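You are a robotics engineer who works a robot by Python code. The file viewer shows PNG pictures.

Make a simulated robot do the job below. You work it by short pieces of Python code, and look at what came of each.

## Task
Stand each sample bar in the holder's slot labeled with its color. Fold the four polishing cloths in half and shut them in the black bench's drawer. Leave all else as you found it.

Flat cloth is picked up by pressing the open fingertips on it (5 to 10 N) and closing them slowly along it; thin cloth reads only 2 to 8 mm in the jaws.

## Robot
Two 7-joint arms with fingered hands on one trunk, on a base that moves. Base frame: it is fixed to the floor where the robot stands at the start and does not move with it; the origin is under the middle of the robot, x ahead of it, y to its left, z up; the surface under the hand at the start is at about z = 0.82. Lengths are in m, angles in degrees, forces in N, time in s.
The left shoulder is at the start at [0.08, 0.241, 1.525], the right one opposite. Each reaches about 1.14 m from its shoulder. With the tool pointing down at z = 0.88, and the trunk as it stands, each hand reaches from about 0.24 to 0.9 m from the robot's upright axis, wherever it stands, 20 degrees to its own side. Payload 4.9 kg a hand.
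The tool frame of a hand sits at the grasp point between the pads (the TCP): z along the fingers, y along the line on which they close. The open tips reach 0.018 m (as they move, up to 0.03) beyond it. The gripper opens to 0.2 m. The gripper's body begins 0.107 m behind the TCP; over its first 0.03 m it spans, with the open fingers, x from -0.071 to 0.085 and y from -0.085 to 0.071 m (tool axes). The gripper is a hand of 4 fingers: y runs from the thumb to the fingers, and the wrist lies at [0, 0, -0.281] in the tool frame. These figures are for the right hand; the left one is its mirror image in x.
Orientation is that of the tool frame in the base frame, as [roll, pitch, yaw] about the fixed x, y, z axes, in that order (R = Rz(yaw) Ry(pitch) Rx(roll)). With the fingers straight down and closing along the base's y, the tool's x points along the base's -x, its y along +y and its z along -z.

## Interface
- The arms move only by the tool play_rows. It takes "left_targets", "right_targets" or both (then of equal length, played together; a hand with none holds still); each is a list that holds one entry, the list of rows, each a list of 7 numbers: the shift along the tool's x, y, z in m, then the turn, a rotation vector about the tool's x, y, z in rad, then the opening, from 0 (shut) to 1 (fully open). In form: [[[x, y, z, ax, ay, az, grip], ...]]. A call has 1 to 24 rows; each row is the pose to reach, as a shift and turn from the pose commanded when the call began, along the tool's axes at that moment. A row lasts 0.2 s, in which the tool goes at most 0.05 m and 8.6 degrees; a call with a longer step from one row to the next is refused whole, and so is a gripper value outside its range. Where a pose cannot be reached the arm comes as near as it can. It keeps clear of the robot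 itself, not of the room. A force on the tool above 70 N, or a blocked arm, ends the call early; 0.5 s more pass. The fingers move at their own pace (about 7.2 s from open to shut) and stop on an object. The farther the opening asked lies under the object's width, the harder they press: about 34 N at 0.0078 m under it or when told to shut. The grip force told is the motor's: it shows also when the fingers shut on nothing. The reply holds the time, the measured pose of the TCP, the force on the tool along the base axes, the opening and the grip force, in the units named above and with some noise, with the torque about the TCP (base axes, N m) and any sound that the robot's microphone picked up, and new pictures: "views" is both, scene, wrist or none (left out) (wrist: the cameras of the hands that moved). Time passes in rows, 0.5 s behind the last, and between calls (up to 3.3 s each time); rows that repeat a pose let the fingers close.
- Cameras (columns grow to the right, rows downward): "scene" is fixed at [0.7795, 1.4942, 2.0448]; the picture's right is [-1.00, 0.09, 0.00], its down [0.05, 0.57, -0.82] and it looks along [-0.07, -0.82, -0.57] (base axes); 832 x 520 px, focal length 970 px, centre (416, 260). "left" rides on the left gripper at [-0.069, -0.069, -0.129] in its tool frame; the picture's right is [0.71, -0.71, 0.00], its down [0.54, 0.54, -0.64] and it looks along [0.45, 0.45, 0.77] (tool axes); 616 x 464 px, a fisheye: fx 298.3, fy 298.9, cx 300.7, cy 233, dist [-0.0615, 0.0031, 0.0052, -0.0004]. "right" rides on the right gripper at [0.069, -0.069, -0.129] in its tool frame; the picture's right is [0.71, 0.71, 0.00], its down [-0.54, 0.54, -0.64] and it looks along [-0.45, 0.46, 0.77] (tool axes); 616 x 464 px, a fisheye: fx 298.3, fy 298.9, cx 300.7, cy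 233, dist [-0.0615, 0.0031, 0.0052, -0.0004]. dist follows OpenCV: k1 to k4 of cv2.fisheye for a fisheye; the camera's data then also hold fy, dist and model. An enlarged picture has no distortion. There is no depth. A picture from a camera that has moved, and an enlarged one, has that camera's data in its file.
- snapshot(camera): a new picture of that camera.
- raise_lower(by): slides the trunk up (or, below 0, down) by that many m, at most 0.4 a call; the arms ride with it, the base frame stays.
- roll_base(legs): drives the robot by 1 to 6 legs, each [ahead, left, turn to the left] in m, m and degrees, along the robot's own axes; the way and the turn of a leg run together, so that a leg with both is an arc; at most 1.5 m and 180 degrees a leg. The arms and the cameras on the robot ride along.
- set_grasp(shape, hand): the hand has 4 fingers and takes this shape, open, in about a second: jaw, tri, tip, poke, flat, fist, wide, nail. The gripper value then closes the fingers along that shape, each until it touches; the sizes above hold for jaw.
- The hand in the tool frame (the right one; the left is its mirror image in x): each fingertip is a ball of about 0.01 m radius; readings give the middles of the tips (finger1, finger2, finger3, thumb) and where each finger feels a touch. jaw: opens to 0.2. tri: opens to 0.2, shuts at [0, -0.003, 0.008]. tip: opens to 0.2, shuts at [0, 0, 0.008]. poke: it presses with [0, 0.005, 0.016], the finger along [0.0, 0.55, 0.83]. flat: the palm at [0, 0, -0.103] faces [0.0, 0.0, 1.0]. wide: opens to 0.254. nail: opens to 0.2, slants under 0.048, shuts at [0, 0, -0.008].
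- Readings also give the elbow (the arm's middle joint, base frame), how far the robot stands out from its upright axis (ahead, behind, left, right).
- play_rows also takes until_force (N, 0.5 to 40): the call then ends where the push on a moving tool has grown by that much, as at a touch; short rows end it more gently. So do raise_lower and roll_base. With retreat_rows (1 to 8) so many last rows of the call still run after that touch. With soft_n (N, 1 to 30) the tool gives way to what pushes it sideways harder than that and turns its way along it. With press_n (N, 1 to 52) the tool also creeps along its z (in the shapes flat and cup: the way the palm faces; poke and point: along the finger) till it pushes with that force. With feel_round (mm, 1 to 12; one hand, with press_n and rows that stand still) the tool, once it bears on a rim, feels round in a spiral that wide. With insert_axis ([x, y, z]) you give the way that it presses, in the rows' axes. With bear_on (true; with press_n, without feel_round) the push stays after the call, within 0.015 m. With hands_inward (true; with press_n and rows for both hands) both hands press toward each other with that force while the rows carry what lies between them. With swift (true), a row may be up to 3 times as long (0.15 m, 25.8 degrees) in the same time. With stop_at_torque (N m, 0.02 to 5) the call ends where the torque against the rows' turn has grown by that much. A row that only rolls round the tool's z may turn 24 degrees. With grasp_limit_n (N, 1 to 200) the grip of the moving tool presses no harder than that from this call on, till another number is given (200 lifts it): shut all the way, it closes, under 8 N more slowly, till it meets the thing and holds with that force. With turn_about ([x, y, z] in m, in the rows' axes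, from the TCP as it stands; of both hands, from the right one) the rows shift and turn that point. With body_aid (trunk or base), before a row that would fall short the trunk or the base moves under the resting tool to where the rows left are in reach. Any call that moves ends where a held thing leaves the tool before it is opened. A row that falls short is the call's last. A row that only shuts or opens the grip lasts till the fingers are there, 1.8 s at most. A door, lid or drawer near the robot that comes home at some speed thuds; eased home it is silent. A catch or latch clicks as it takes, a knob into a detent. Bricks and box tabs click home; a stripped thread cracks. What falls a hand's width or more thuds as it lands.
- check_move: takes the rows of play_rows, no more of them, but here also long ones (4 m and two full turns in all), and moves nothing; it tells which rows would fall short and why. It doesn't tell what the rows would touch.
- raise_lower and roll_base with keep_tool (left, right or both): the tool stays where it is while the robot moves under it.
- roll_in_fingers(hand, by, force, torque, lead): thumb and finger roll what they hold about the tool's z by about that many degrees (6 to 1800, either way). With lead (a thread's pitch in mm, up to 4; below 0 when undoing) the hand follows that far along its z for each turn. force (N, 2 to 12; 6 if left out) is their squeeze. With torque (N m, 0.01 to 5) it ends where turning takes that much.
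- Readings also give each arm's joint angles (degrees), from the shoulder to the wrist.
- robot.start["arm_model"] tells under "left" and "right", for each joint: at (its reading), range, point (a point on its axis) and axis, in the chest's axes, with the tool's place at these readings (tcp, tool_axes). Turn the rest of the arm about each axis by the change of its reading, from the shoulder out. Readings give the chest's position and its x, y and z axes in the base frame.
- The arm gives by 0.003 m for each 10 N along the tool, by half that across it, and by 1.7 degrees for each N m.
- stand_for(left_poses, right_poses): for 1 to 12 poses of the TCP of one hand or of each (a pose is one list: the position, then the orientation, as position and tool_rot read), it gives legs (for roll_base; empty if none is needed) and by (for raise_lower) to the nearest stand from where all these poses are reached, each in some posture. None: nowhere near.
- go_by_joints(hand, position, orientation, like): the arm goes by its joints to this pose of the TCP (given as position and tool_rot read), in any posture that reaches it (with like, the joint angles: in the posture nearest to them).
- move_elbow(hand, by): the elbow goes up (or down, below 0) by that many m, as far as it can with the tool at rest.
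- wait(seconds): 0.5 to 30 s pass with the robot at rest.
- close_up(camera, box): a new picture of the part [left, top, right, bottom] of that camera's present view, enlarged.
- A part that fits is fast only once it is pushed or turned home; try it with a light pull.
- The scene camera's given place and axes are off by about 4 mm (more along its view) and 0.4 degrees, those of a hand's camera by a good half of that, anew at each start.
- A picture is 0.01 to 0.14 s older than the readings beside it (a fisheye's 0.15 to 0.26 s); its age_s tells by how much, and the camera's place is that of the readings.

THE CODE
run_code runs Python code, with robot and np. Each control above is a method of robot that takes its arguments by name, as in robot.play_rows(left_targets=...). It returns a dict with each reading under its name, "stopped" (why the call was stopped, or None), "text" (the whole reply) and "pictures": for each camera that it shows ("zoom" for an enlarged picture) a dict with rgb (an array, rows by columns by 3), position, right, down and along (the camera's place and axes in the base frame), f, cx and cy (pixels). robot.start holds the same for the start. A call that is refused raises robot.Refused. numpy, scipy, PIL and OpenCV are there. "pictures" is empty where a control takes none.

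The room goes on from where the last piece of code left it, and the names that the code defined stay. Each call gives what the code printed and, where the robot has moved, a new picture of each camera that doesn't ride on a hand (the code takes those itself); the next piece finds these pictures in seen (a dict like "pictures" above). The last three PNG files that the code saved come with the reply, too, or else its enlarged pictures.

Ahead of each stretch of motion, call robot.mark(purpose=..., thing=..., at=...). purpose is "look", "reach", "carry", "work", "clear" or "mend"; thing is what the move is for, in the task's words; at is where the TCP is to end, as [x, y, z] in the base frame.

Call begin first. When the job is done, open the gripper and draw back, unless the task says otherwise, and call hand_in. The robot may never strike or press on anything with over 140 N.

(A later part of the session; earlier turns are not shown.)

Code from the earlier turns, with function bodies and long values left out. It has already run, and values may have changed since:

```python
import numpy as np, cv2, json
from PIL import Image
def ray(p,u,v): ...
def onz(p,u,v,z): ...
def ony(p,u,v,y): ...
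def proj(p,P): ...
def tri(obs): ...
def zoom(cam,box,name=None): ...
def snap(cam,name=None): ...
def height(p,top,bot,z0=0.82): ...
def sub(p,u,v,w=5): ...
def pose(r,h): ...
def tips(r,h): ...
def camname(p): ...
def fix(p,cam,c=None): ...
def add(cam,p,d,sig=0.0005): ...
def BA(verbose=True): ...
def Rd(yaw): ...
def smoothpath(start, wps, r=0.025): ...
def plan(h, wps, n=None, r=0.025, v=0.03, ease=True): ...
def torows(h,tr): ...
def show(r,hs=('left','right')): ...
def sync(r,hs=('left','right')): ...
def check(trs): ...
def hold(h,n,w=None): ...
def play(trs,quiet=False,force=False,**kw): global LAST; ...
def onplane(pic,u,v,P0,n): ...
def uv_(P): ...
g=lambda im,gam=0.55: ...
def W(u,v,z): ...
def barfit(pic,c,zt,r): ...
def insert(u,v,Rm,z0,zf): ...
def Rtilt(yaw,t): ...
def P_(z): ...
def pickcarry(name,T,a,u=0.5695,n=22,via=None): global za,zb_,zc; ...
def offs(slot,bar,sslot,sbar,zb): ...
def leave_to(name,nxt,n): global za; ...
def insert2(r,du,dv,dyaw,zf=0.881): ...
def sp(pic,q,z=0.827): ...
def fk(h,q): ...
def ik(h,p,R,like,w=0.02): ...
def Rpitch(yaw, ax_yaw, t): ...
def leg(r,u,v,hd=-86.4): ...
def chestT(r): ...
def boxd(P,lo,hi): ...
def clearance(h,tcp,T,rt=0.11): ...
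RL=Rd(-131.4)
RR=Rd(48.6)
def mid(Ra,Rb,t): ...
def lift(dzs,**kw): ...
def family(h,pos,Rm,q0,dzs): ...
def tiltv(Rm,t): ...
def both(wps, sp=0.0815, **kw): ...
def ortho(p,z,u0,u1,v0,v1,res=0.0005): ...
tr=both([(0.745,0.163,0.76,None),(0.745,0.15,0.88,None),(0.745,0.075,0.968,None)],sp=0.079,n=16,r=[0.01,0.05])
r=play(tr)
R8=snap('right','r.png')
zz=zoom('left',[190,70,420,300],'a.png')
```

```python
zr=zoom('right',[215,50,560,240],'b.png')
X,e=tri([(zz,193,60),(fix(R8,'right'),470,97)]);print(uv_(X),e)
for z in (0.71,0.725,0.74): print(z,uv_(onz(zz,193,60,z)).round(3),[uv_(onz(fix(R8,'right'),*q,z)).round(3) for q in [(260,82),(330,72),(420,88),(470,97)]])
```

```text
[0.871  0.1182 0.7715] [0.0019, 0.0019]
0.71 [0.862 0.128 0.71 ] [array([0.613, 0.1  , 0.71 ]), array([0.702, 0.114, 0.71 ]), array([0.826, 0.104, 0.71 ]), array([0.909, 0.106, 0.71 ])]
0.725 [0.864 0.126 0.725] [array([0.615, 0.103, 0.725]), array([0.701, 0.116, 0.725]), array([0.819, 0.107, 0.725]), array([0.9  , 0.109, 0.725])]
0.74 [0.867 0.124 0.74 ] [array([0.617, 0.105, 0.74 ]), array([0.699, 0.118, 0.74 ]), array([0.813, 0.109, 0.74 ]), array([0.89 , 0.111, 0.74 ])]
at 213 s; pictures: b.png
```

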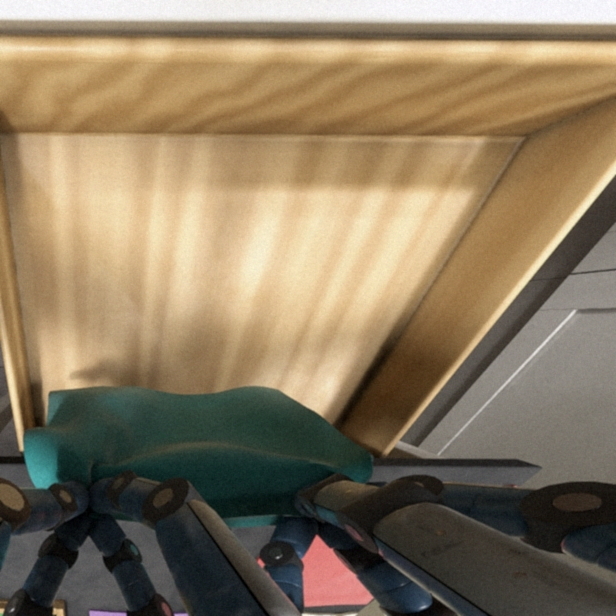

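```python
tr=both([(0.745,0.045,0.95,None),(0.745,0.052,0.922,None),(0.745,0.15,0.897,None),(0.745,0.195,0.868,None)],sp=0.079,n=16,r=[0.012,0.015,0.03])
r=play(tr)
L8=snap('left','l.png');R8=snap('right','r.png'); zz=zoom('left',[190,50,450,300],'a.png')
```

```text
t 216.9 stopped: None
left [0.8117, 0.2466, 0.8643] [-179.7, 0.1, -131.1] F [-1.3, -1.8, 1.0] w 0.0055 gf 24.8 elb [1.218, 0.327, 1.163] q [57.5, 39.6, -134.0, 122.9, 27.0, -92.9, -49.2]
right [0.6514, 0.2362, 0.8635] [-179.9, 0.1, 48.6] F [1.2, 0.0, -0.5] w 0.0066 gf 24.6 elb [0.248, 0.32, 1.195] q [72.5, 46.5, -141.4, 127.5, 26.8, -88.3, 32.6]
left joints allow a turn about the tool's z of: [170.0, -240.0] | right joints allow a turn about the tool's z of: [150.0, -240.0] | base [0.7584, 0.5465, -86.6] chest [0.757, 0.5428, 1.526] out [0.38, 0.3, 0.52, 0.6]
at 217 s; pictures: scene, l.png, r.png, a.png
```

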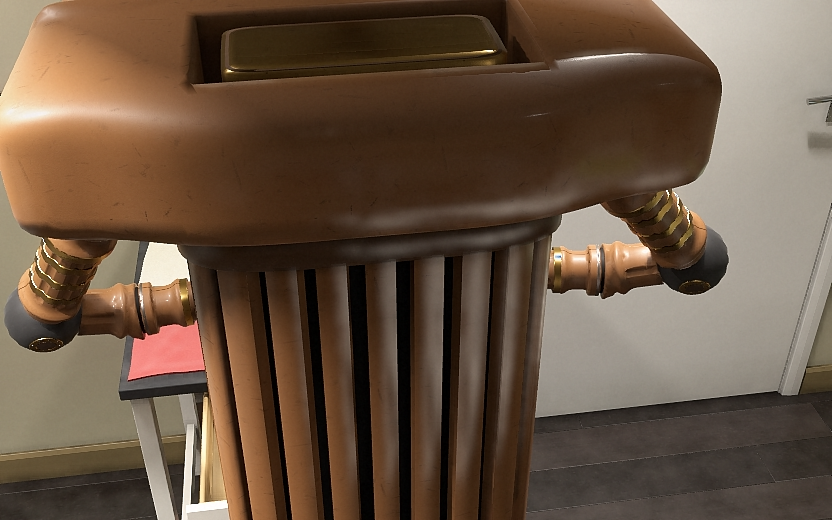

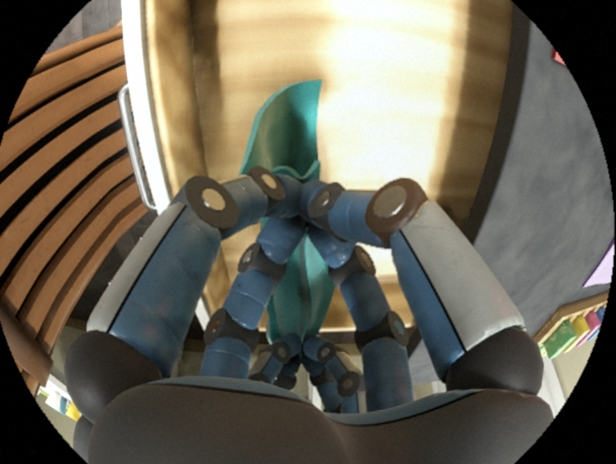

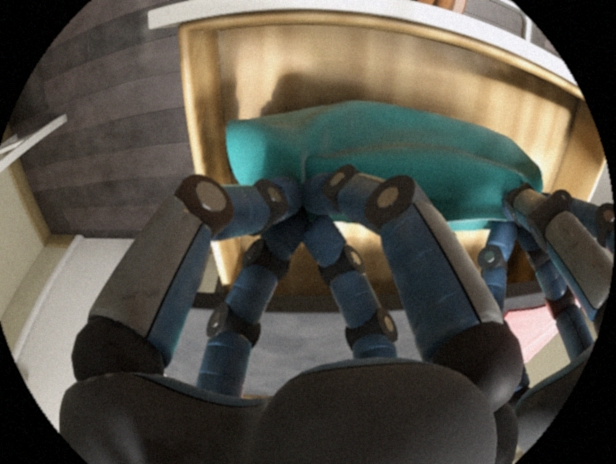

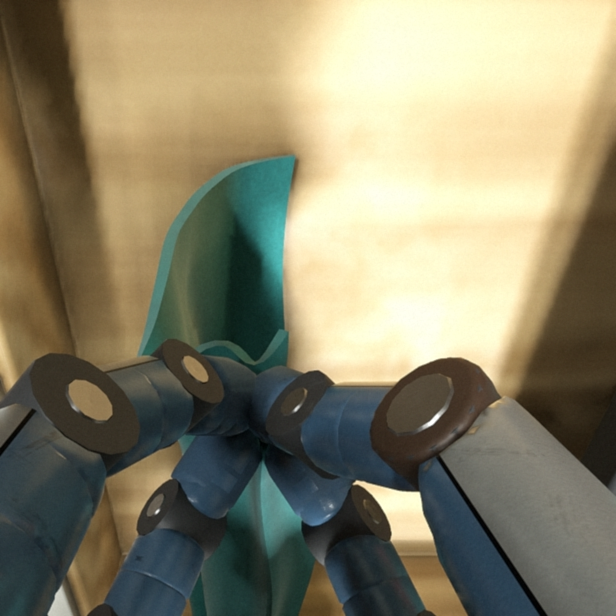

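```python
print([uv_(onz(zz,*q,0.711)).round(3) for q in [(294,155),(284,250),(286,325)]])
zr=zoom('right',[215,60,560,280],'b.png')
zz2=zoom('left',[240,150,370,370],'a.png')
```

```text
[array([0.874, 0.176, 0.711]), array([0.831, 0.179, 0.711]), array([0.789, 0.176, 0.711])]
at 217 s; pictures: b.png, a.png
```

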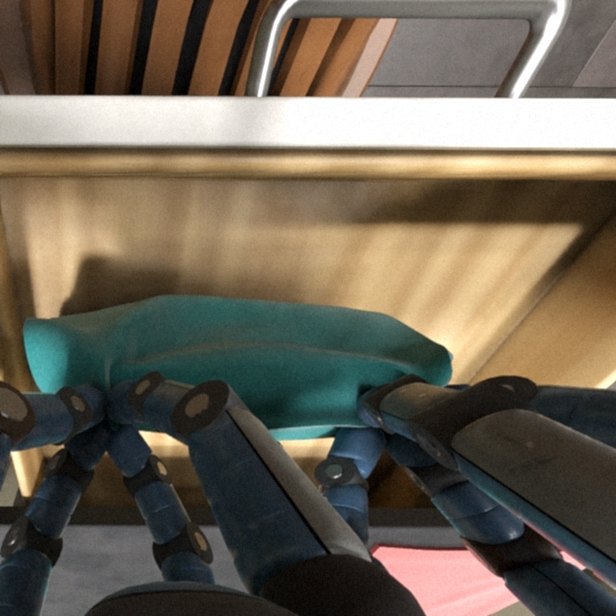

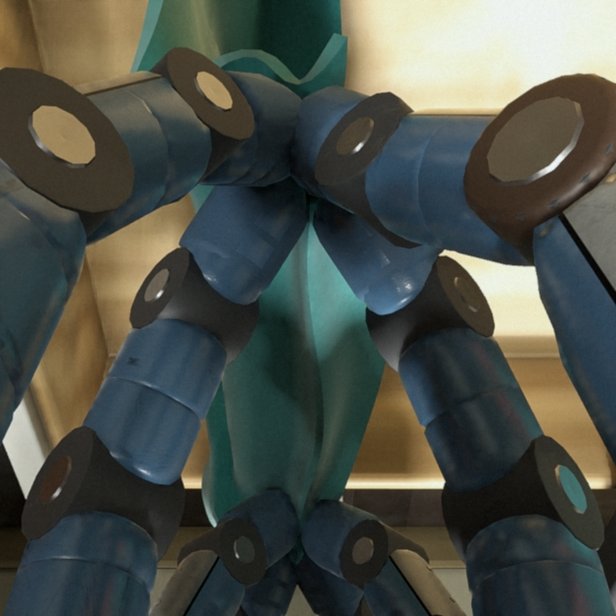

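```python
sync(r)
tr=both([(0.746,0.197,0.775,None)],sp=0.079,n=9)
r=play(tr)
L8=snap('left','l.png');R8=snap('right','r.png'); zz=zoom('left',[150,80,410,330],'a.png')
```

```text
t 219.3 stopped: None
left [0.8106, 0.2483, 0.7756] [179.9, 0.0, -131.6] F [-0.1, 1.0, 1.6] w 0.0055 gf 24.9 elb [1.206, 0.334, 1.153] q [57.2, 37.8, -138.2, 111.0, 24.3, -81.7, -51.2]
right [0.6527, 0.2387, 0.7754] [-179.9, 0.1, 48.6] F [1.4, 0.4, 2.2] w 0.0066 gf 25.0 elb [0.266, 0.324, 1.179] q [71.5, 43.8, -145.4, 115.3, 23.5, -78.3, 31.7]
left joints allow a turn about the tool's z of: [160.0, -240.0] | right joints allow a turn about the tool's z of: [140.0, -230.0] | base [0.7584, 0.5465, -86.6] chest [0.757, 0.5428, 1.5253] out [0.37, 0.3, 0.5, 0.58]
at 219 s; pictures: scene, l.png, r.png, a.png
```

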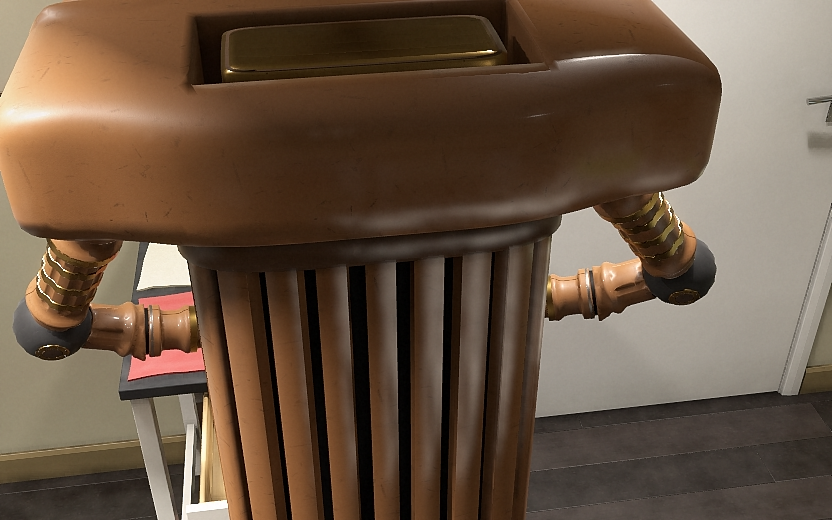

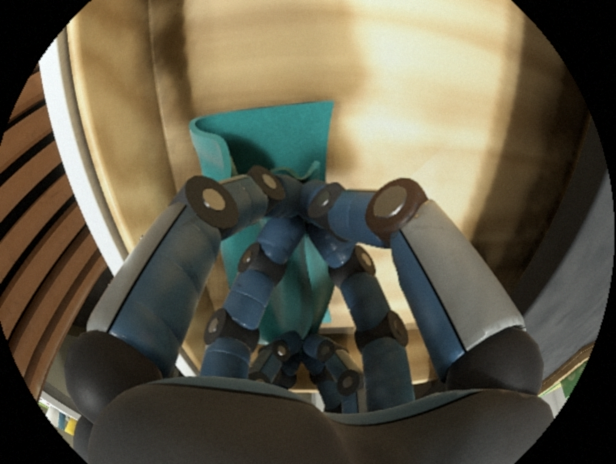

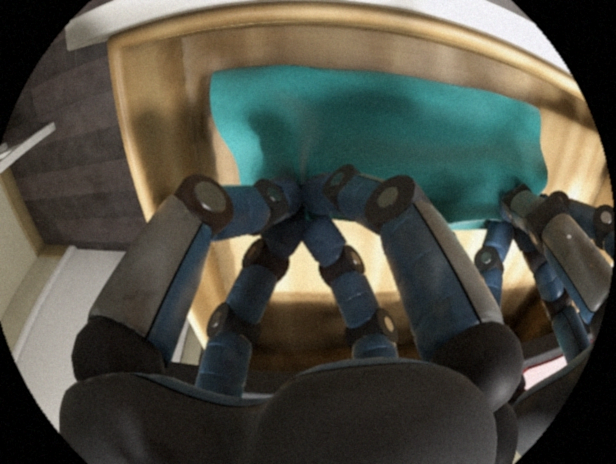

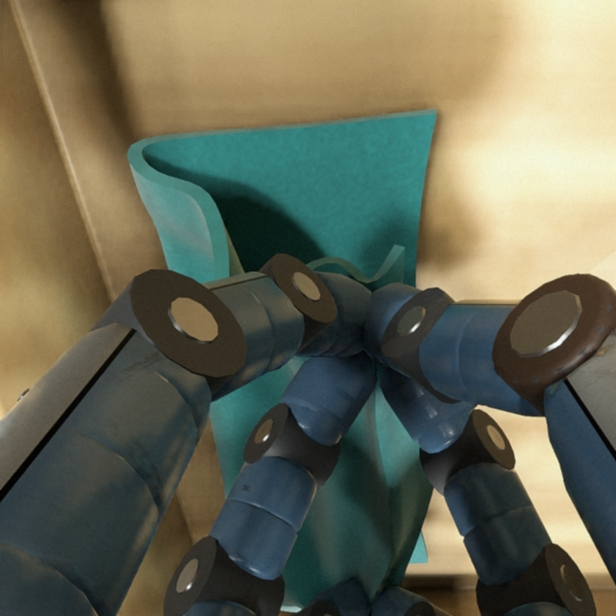

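```python
A=uv_(onz(zz,437,111,0.711));B=uv_(onz(zz,427,562,0.711));print(A,B,uv_(onz(zz,130,152,0.722)))
print(uv_(pose(r,'left')[0]),uv_(pose(r,'right')[0]))
```

```text
[0.8732 0.1751 0.711 ] [0.6186 0.1623 0.711 ] [0.8646 0.2717 0.722 ]
[0.8246 0.1969 0.7756] [0.6664 0.1972 0.7754]
at 219 s; pictures: none, as the robot has not moved
```

```python
def two(wl,wr,**kw):
    return {'left':plan('left',[(W(*w[:3]),tiltv(RL,w[4] if len(w)>4 else 0),w[3]) for w in wl],**kw),'right':plan('right',[(W(*w[:3]),tiltv(RR,w[4] if len(w)>4 else 0),w[3]) for w in wr],**kw)}
r=play(two([(0.826,0.191,0.735,None)],[(0.667,0.181,0.735,None)],n=6))
robot.mark(purpose='clear',thing='teal polishing cloth',at=list(W(0.826,0.16,0.88)))
r=play({h:hold(h,2,0.044) for h in('left','right')},quiet=True)
snap('left','a.png')
r=play(two([(0.826,0.191,0.79,None),(0.84,0.13,0.90,None)],[(0.667,0.181,0.79,None),(0.68,0.13,0.90,None)],n=8,r=0.02))
zl_=zoom('left',[150,50,370,290]); zr_=zoom('right',[195,0,485,190],'b.png')
Image.fromarray(np.vstack([ortho(zl_,0.714,0.57,0.95,0.07,0.31),ortho(fix(zr_,'right'),0.714,0.57,0.95,0.07,0.31)])).save('c.png')
```

```text
t 220.8 stopped: None
left [0.8121, 0.2424, 0.7358] [179.9, 0.0, -131.6] F [-1.9, 0.6, 1.7] w 0.0055 gf 24.7 elb [1.196, 0.338, 1.146] q [56.6, 36.2, -138.4, 104.6, 23.7, -76.9, -52.9]
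right [0.6535, 0.2232, 0.7362] [-179.8, 0.0, 48.6] F [2.5, 2.8, 2.3] w 0.0066 gf 25.7 elb [0.281, 0.325, 1.168] q [70.6, 41.5, -144.2, 108.2, 23.7, -74.1, 29.0]
left joints allow a turn about the tool's z of: [160.0, -240.0] | right joints allow a turn about the tool's z of: [150.0, -220.0] | base [0.7584, 0.5465, -86.6] chest [0.757, 0.5432, 1.5255] out [0.39, 0.3, 0.5, 0.57]
t 225.6 stopped: None
left [0.8291, 0.1826, 0.8999] [179.9, 0.0, -131.6] F [-0.3, 0.7, 0.3] w 0.0442 gf 0.0 elb [1.227, 0.306, 1.178] q [55.6, 42.1, -123.6, 122.9, 34.0, -95.1, -55.2]
right [0.6707, 0.1723, 0.9004] [-179.9, 0.1, 48.6] F [1.0, -0.2, -1.5] w 0.0438 gf 0.0 elb [0.274, 0.295, 1.185] q [67.3, 43.9, -128.1, 125.9, 33.0, -94.5, 27.8]
left joints allow a turn about the tool's z of: [170.0, -260.0] | right joints allow a turn about the tool's z of: [170.0, -250.0] | base [0.7584, 0.5465, -86.6] chest [0.7573, 0.5421, 1.5254] out [0.44, 0.3, 0.53, 0.58]
at 226 s; pictures: scene, a.png, b.png, c.png
```

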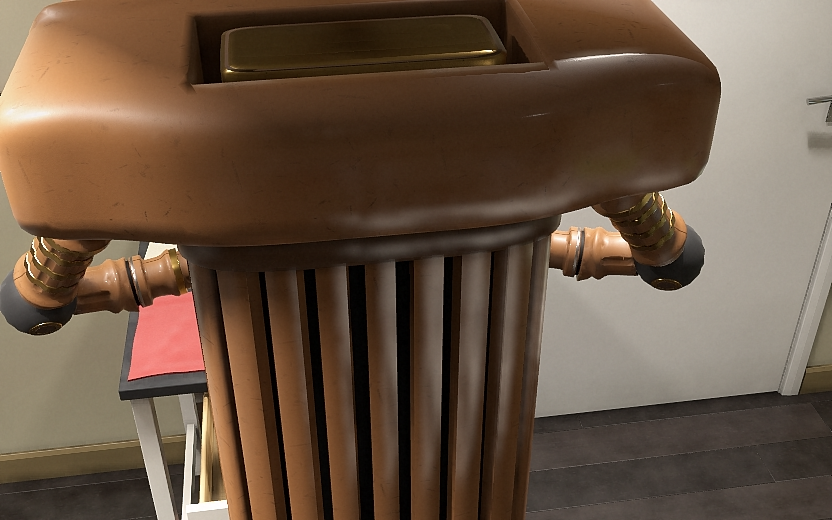

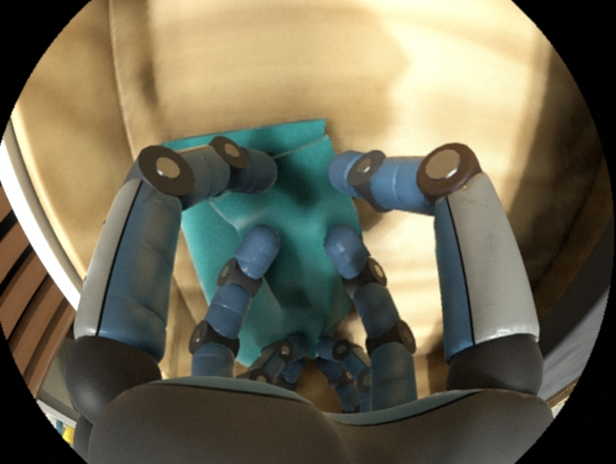

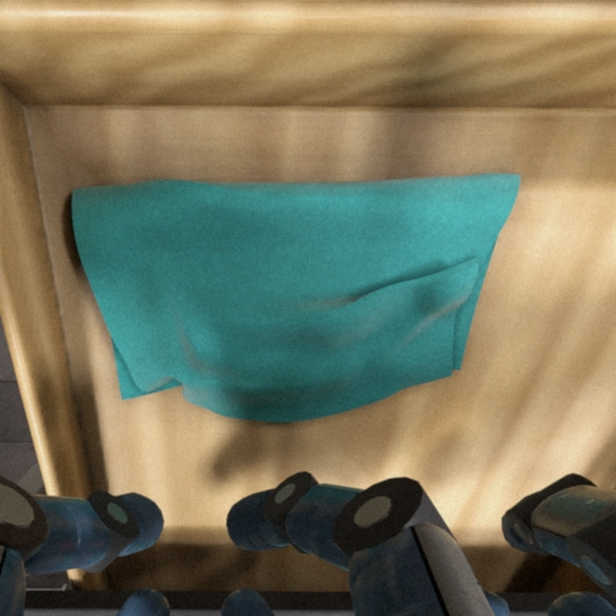

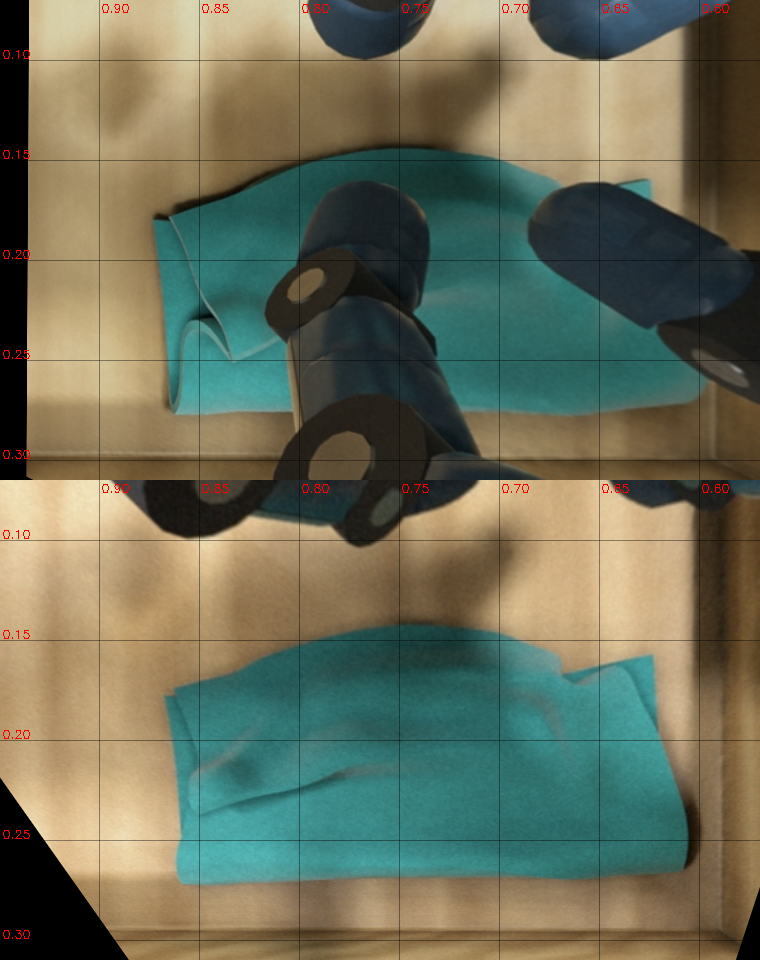

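```python
robot.mark(purpose='reach',thing='purple polishing cloth',at=list(W(0.8765,-0.287,0.843)))
tr=both([(0.78,-0.10,0.93,None),(0.795,-0.287,0.895,None)],n=16,r=0.08)
r=play(tr)
Lp=snap('left','l.png');Rp=snap('right','r.png')
Image.fromarray(np.vstack([ortho(Lp,0.828,0.62,0.98,-0.40,-0.20),ortho(fix(Rp,'right'),0.828,0.62,0.98,-0.40,-0.20)])).save('c.png')
```

```text
t 229.4 stopped: None
left [0.892, -0.2316, 0.8956] [179.8, -0.1, -131.6] F [-0.9, 1.2, 0.0] w 0.0442 gf 0.1 elb [1.104, 0.117, 1.283] q [18.4, 56.4, -81.7, 57.6, 57.1, -78.5, -94.9]
right [0.7299, -0.2422, 0.895] [-179.8, 0.0, 48.6] F [0.0, 0.6, -0.9] w 0.0438 gf 0.1 elb [0.48, 0.08, 1.277] q [16.0, 55.2, -78.3, 56.2, 54.6, -79.6, -5.4]
left joints allow a turn about the tool's z of: [80.0, -290.0] | right joints allow a turn about the tool's z of: [190.0, -170.0] | base [0.7584, 0.5465, -86.6] chest [0.758, 0.5379, 1.5252] out [0.86, 0.3, 0.41, 0.4]
at 229 s; pictures: scene, l.png, r.png, c.png
```

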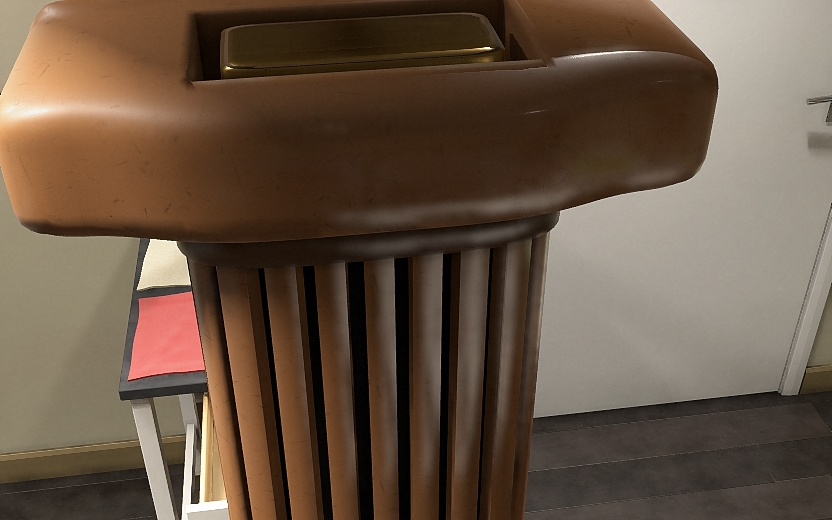

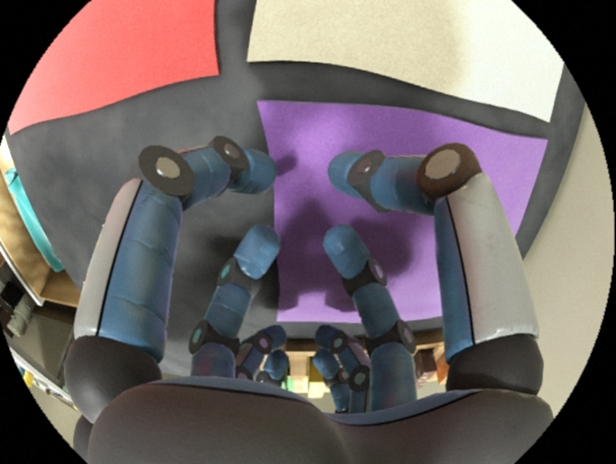

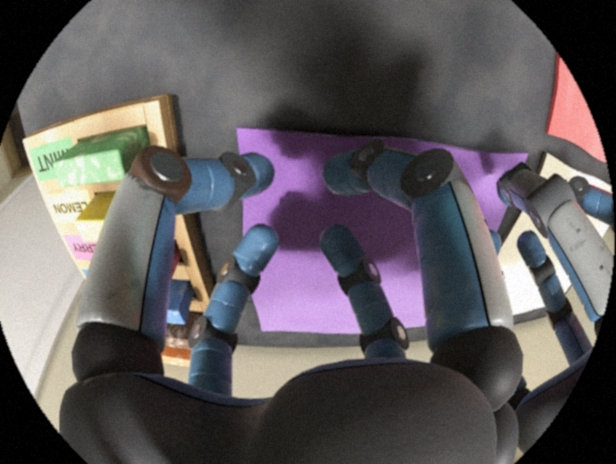

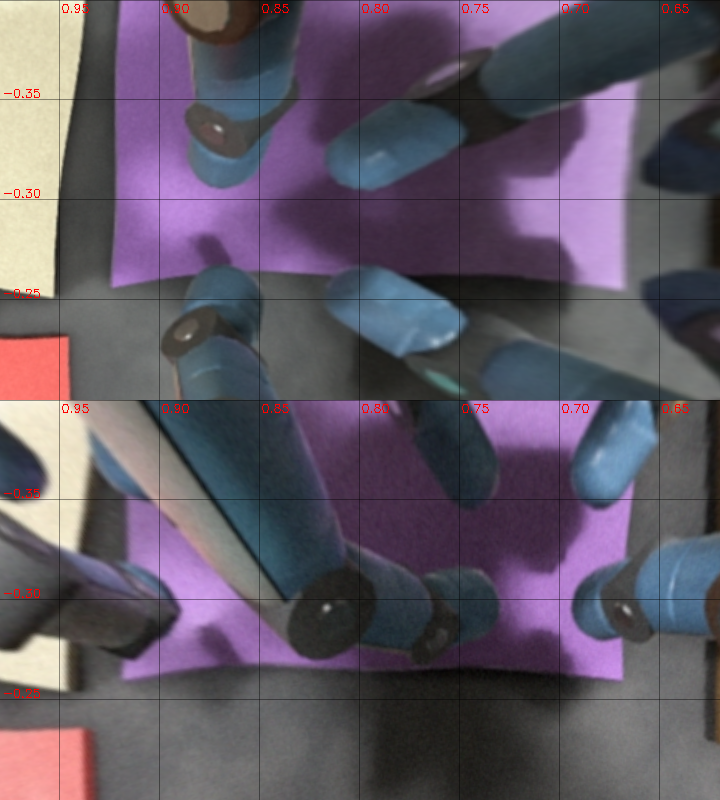

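```python
def pinch(u,vl,vr,zc=0.8425,n=6):
    r=play(two([(u+0.0815,vl,zc+0.002,None)],[(u-0.0815,vr,zc+0.002,None)],n=n),quiet=True)
    for i in range(3):
        r=play({h:hold(h,7 if i==0 else 4) for h in('left','right')},press_n=8,quiet=True)
        print('press',r['left_position'][2],r['right_position'][2],r['left_force'],r['right_force'])
        if min(r['left_force'][2],r['right_force'][2])>5.5: break
    else: raise RuntimeError('no press')
    r=play({h:hold(h,4,0.0) for h in('left','right')},press_n=8)
    return r
robot.mark(purpose='work',thing='purple polishing cloth',at=list(W(0.8755,-0.291,0.8425)))
r=pinch(0.794,-0.291,-0.290)
snap('left','l.png');snap('right','r.png')
pathP=[(0.794,-0.29,0.87,None),(0.785,-0.24,1.0,None),(0.76,0.05,1.045,None,5),(0.745,0.27,0.975,None,16)]
check(both(pathP,sp=0.079,n=24,r=[0.01,0.06,0.1]))
```

```text
press 0.8419 0.8426 [-0.5, -0.4, 8.0] [1.0, 1.7, 7.0]
t 237.1 stopped: None
left [0.8903, -0.2358, 0.8388] [-180.0, -0.1, -131.6] F [-0.8, 0.5, 8.8] w 0.0227 gf 24.6 elb [1.063, 0.116, 1.271] q [12.4, 54.3, -79.8, 45.5, 57.0, -71.8, -99.9]
right [0.7287, -0.2461, 0.8399] [180.0, 0.1, 48.6] F [0.6, 1.1, 8.4] w 0.013 gf 25.3 elb [0.515, 0.083, 1.271] q [10.8, 54.1, -78.1, 44.4, 56.0, -72.2, -10.0]
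left_mean force: [-0.82, 0.38, 8.21] | right_mean force: [0.74, 1.13, 8.39] | left joints allow a turn about the tool's z of: [70.0, -290.0] | right joints allow a turn about the tool's z of: [190.0, -160.0] | base [0.7584, 0.5465, -86.6] chest [0.758, 0.54, 1.5259] out [0.86, 0.3, 0.37, 0.36]
every row is in reach
left fingertips at the last pose, as now bent (base frame): [[0.81, 0.328, 0.969], [0.797, 0.327, 0.968], [0.802, 0.314, 0.97], [0.817, 0.312, 0.965]]
right fingertips at the last pose, as now bent (base frame): [[0.658, 0.321, 0.974], [0.66, 0.303, 0.965], [0.636, 0.298, 0.963], [0.646, 0.315, 0.968]]
at 237 s; pictures: scene, l.png, r.png
```

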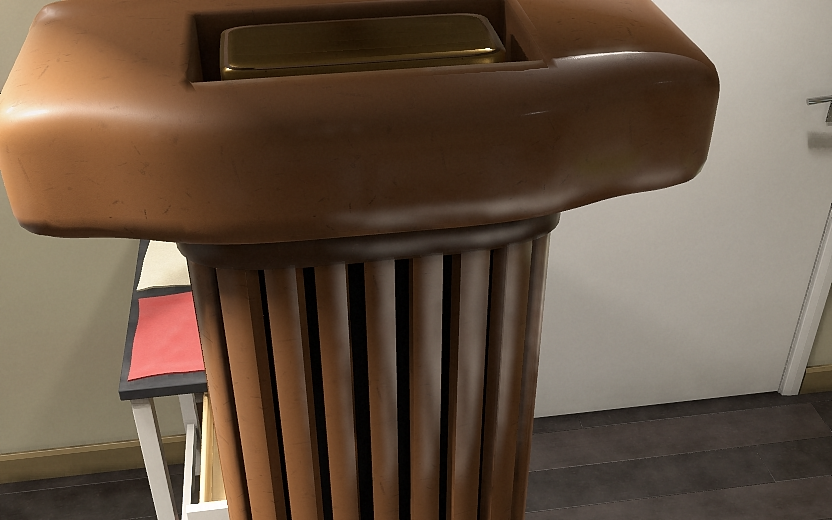

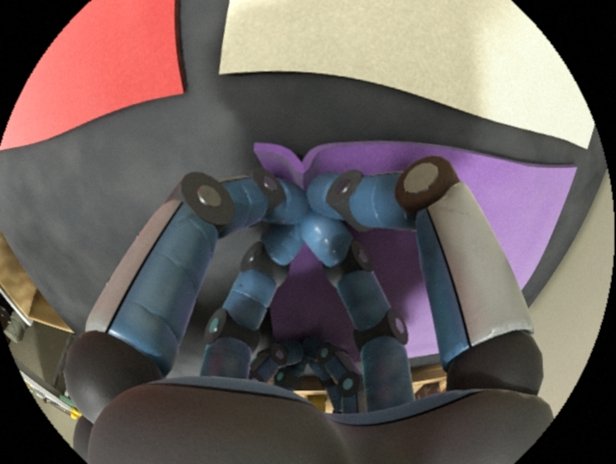

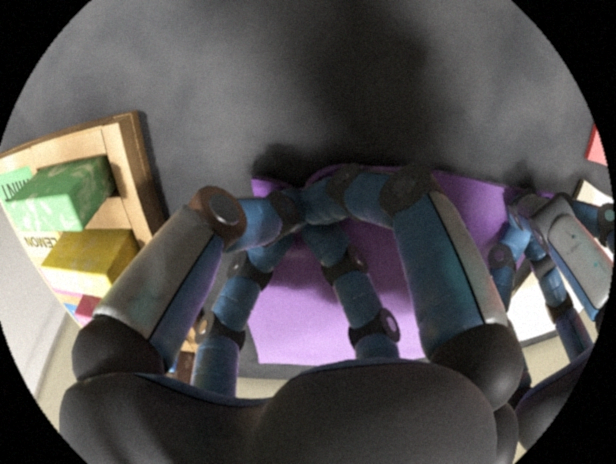

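```python
robot.mark(purpose='carry',thing='purple polishing cloth',at=list(W(0.826,0.16,0.74)))
r=play(both([(0.794,-0.289,0.87,None),(0.788,-0.25,0.985,None)],sp=0.080,n=9,r=0.02))
snap('left','l.png');snap('right','r.png')
```

```text
t 239.5 stopped: None
left [0.8826, -0.1951, 0.9825] [179.9, 0.0, -131.1] F [-0.9, 1.1, -0.8] w 0.0226 gf 24.9 elb [1.15, 0.129, 1.289] q [25.4, 57.2, -80.8, 76.5, 55.9, -90.0, -86.2]
right [0.7218, -0.2043, 0.9818] [-179.9, 0.0, 48.6] F [1.0, 1.2, 0.4] w 0.0124 gf 25.3 elb [0.421, 0.088, 1.284] q [25.0, 56.2, -79.4, 76.4, 54.5, -90.9, 2.7]
left joints allow a turn about the tool's z of: [90.0, -290.0] | right joints allow a turn about the tool's z of: [190.0, -180.0] | base [0.7584, 0.5465, -86.6] chest [0.7579, 0.5377, 1.5259] out [0.82, 0.3, 0.46, 0.45]
at 240 s; pictures: scene, l.png, r.png
```

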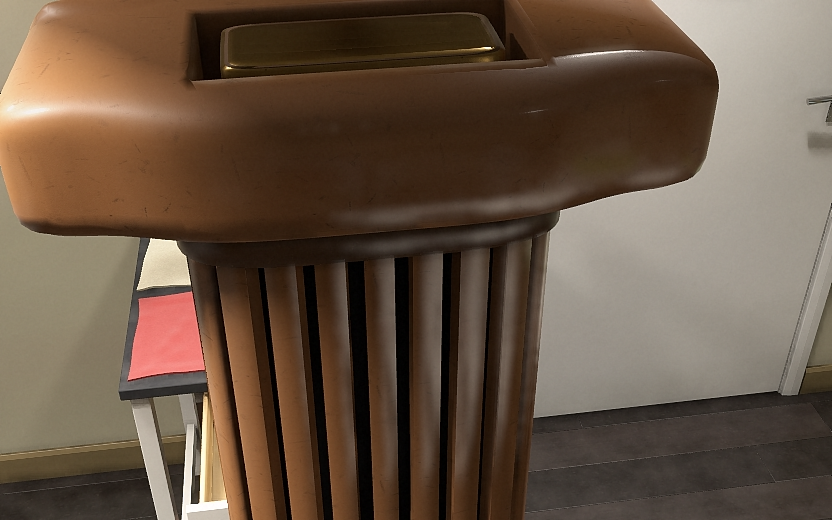

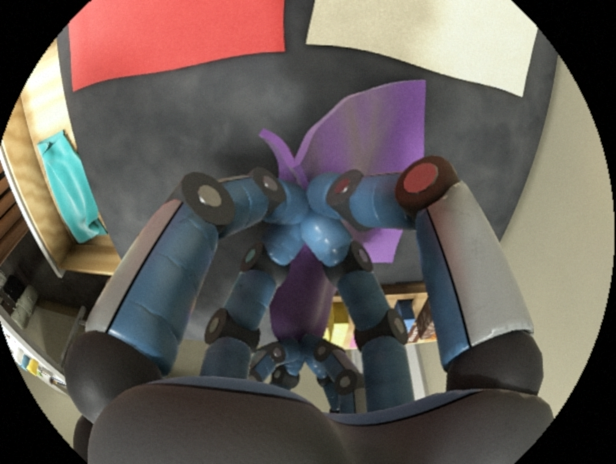

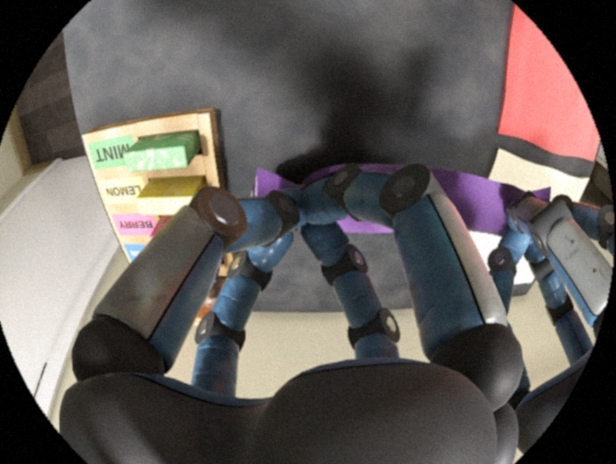

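```python
r=play(both([(0.775,-0.12,1.05,None,0),(0.752,0.11,1.045,None,8),(0.745,0.268,0.972,None,16)],sp=0.080,n=22,r=[0.06,0.06]))
L8=snap('left','l.png');R8=snap('right','r.png'); zz=zoom('left',[170,40,450,320],'a.png')
```

```text
t 245.1 stopped: None
left [0.806, 0.3196, 0.9688] [168.6, 11.2, -132.4] F [-0.7, -1.1, 1.9] w 0.0226 gf 24.5 elb [1.225, 0.233, 1.224] q [44.4, 50.8, -125.0, 133.6, 55.3, -93.8, -34.3]
right [0.6473, 0.3105, 0.9696] [-168.6, -11.3, 47.5] F [0.6, 1.7, -0.3] w 0.0121 gf 24.9 elb [0.238, 0.243, 1.248] q [61.9, 55.3, -132.8, 138.9, 53.1, -93.7, 45.0]
left joints allow a turn about the tool's z of: [170.0, -220.0] | right joints allow a turn about the tool's z of: [140.0, -250.0] | base [0.7584, 0.5465, -86.6] chest [0.7569, 0.5422, 1.5253] out [0.43, 0.3, 0.52, 0.61]
at 246 s; pictures: scene, l.png, r.png, a.png
```

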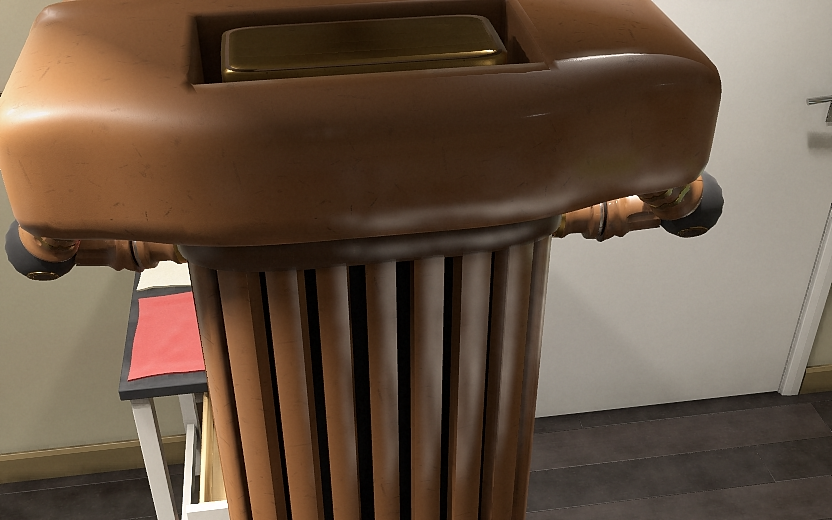

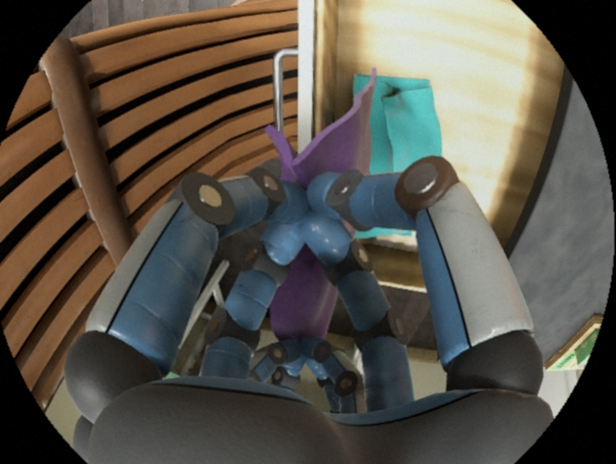

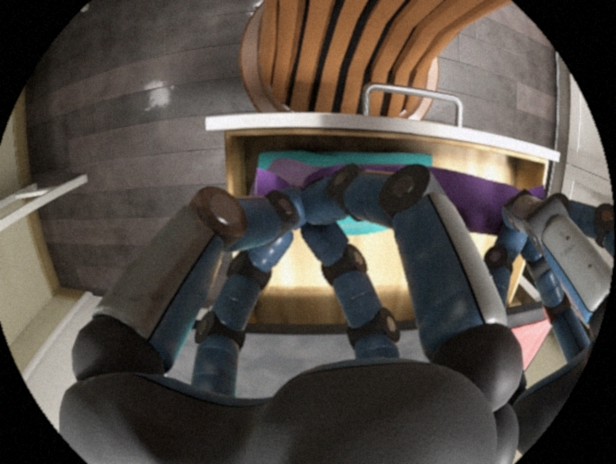

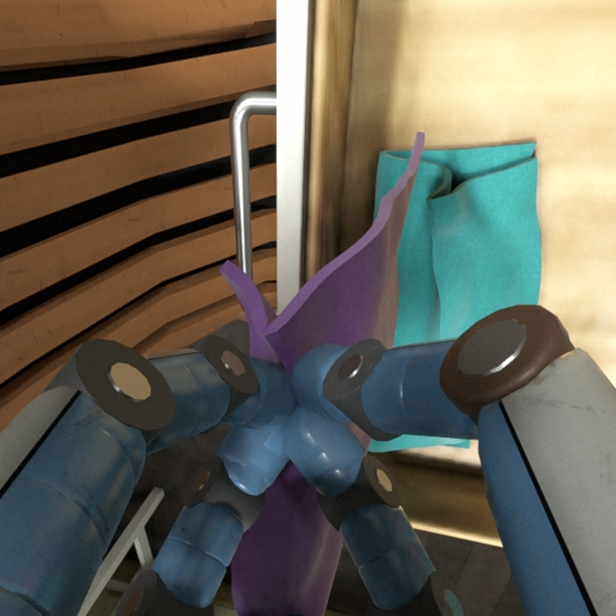

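```python
print(uv_(onz(zz,420,132,0.745)))
r=play(both([(0.745,0.262,0.938,None,15),(0.745,0.20,0.912,None,6),(0.745,0.155,0.868,None,0)],sp=0.080,n=13,r=[0.015,0.03]))
L8=snap('left','l.png');R8=snap('right','r.png'); zz=zoom('left',[150,40,430,320],'a.png')
```

```text
[0.8817 0.2473 0.745 ]
t 249.3 stopped: None
left [0.8136, 0.2069, 0.8645] [179.9, -0.1, -131.4] F [-0.7, 0.5, 1.8] w 0.0224 gf 24.5 elb [1.221, 0.227, 1.227] q [42.8, 51.5, -129.1, 120.1, 37.4, -83.3, -40.0]
right [0.6541, 0.1973, 0.8651] [-179.9, -0.1, 48.7] F [-1.4, 0.4, 0.7] w 0.0119 gf 24.5 elb [0.252, 0.234, 1.241] q [59.2, 54.3, -135.6, 124.7, 35.0, -81.7, 40.0]
left joints allow a turn about the tool's z of: [170.0, -250.0] | right joints allow a turn about the tool's z of: [170.0, -240.0] | base [0.7584, 0.5465, -86.6] chest [0.7571, 0.5415, 1.5254] out [0.43, 0.3, 0.52, 0.6]
at 249 s; pictures: scene, l.png, r.png, a.png
```

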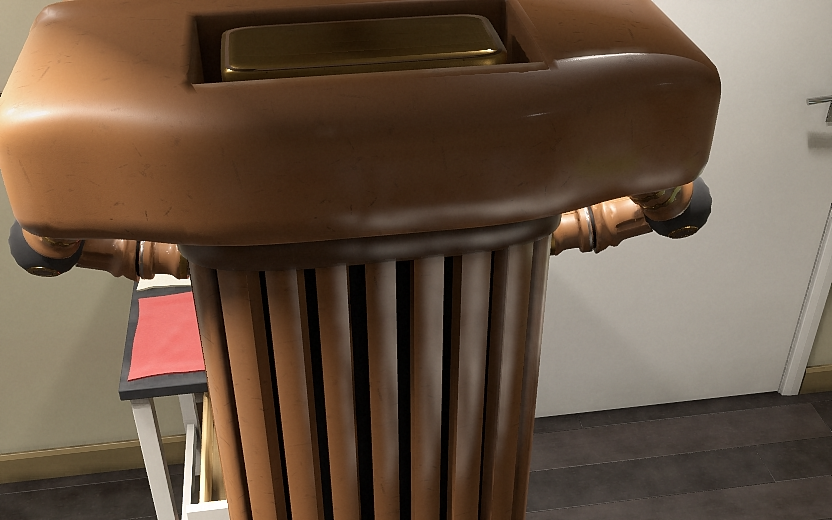

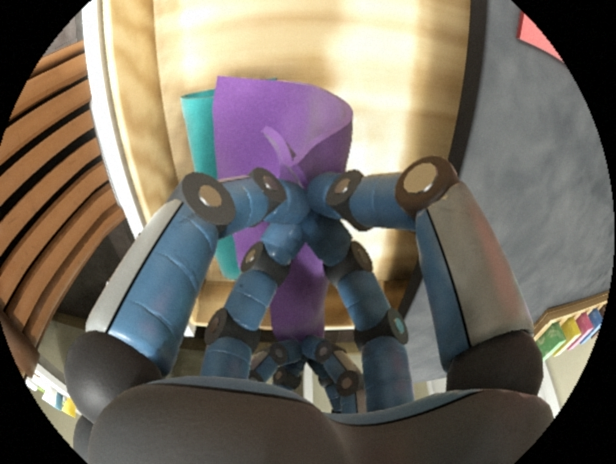

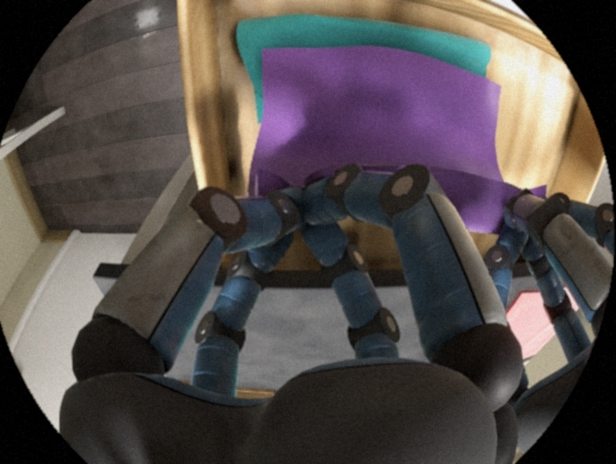

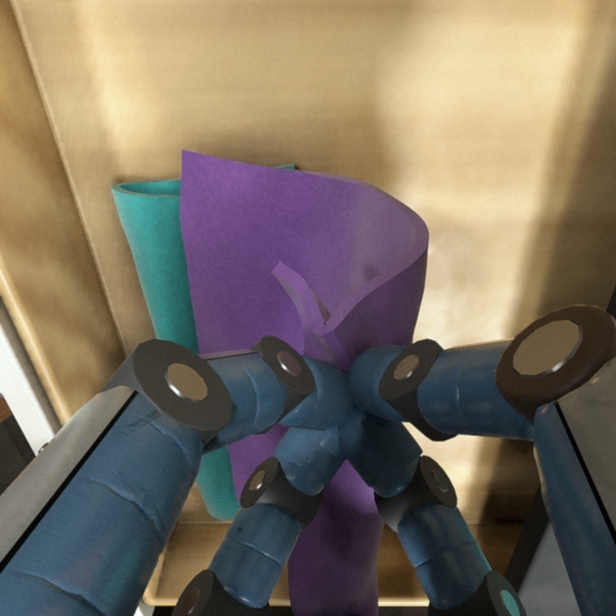

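```python
zr=zoom('right',[215,10,520,200],'b.png')
X,e=tri([(zz,182,150),(fix(R8,'right'),501,86)]);print(uv_(X),e)
for z in (0.72,0.73): print(z,uv_(onz(zz,182,150,z)).round(3),[uv_(onz(fix(R8,'right'),*q,z)).round(3) for q in [(262,48),(380,46),(501,86)]],'teal',uv_(onz(zz,112,187,z)).round(3))
```

```text
[0.8816 0.2314 0.7205] [0.0023, 0.0023]
0.72 [0.882 0.234 0.72 ] [array([0.631, 0.236, 0.72 ]), array([0.737, 0.242, 0.72 ]), array([0.881, 0.229, 0.72 ])] teal [0.866 0.274 0.72 ]
0.73 [0.884 0.231 0.73 ] [array([0.633, 0.236, 0.73 ]), array([0.735, 0.242, 0.73 ]), array([0.873, 0.23 , 0.73 ])] teal [0.868 0.269 0.73 ]
at 249 s; pictures: b.png
```

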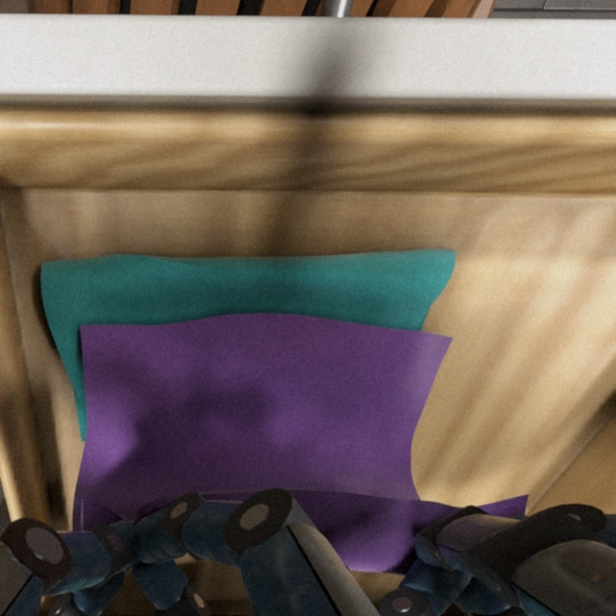

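```python
robot.mark(purpose='work',thing='purple polishing cloth',at=list(W(0.836,0.205,0.748)))
r=play(two([(0.831,0.138,0.815,None),(0.836,0.18,0.768,None),(0.836,0.205,0.750,None)],[(0.671,0.140,0.815,None),(0.676,0.185,0.768,None),(0.676,0.210,0.750,None)],n=12,r=0.025))
L8=snap('left','l.png');R8=snap('right','r.png'); zz=zoom('left',[170,70,450,350],'a.png')
```

```text
t 252.2 stopped: None
left [0.8205, 0.2573, 0.747] [-180.0, -0.2, -131.3] F [-0.2, -1.1, 2.5] w 0.0224 gf 25.4 elb [1.204, 0.262, 1.189] q [44.4, 45.4, -140.4, 108.0, 28.2, -72.2, -38.6]
right [0.6616, 0.2538, 0.7473] [-180.0, 0.0, 48.7] F [0.0, 1.0, 3.0] w 0.0119 gf 24.9 elb [0.282, 0.265, 1.195] q [59.7, 47.0, -146.9, 111.8, 24.8, -71.5, 42.8]
left joints allow a turn about the tool's z of: [160.0, -230.0] | right joints allow a turn about the tool's z of: [130.0, -220.0] | base [0.7584, 0.5465, -86.6] chest [0.7571, 0.5423, 1.5252] out [0.39, 0.3, 0.51, 0.57]
at 252 s; pictures: scene, l.png, r.png, a.png
```

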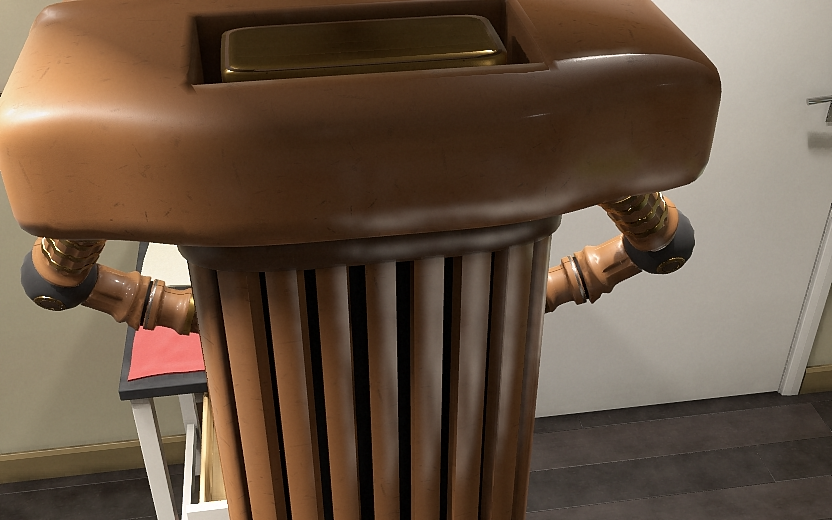

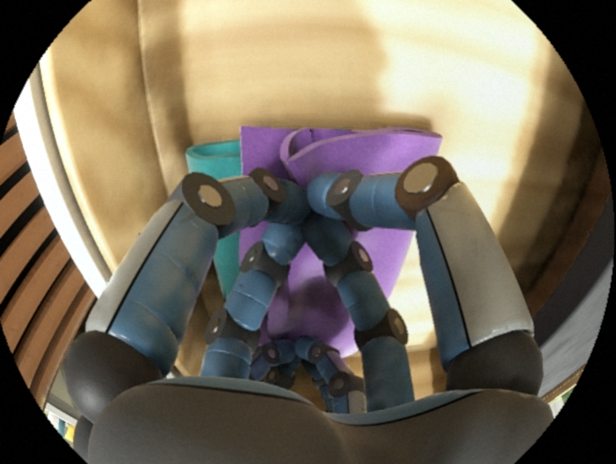

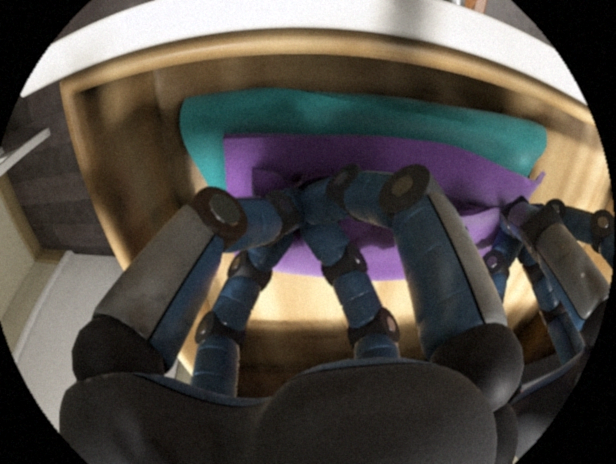

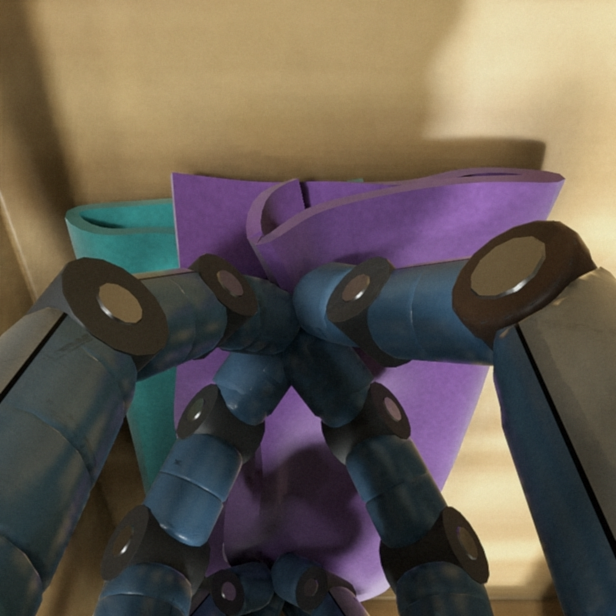

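```python
zr=zoom('right',[200,110,400,290],'b.png'); zoom('right',[440,120,580,270],'c.png')
print([uv_(onz(zz,*q,0.727)).round(3) for q in [(172,173),(297,180),(247,235),(565,178)]])
```

```text
[array([0.882, 0.238, 0.727]), array([0.88 , 0.202, 0.727]), array([0.862, 0.217, 0.727]), array([0.88 , 0.124, 0.727])]
at 252 s; pictures: b.png, c.png
```

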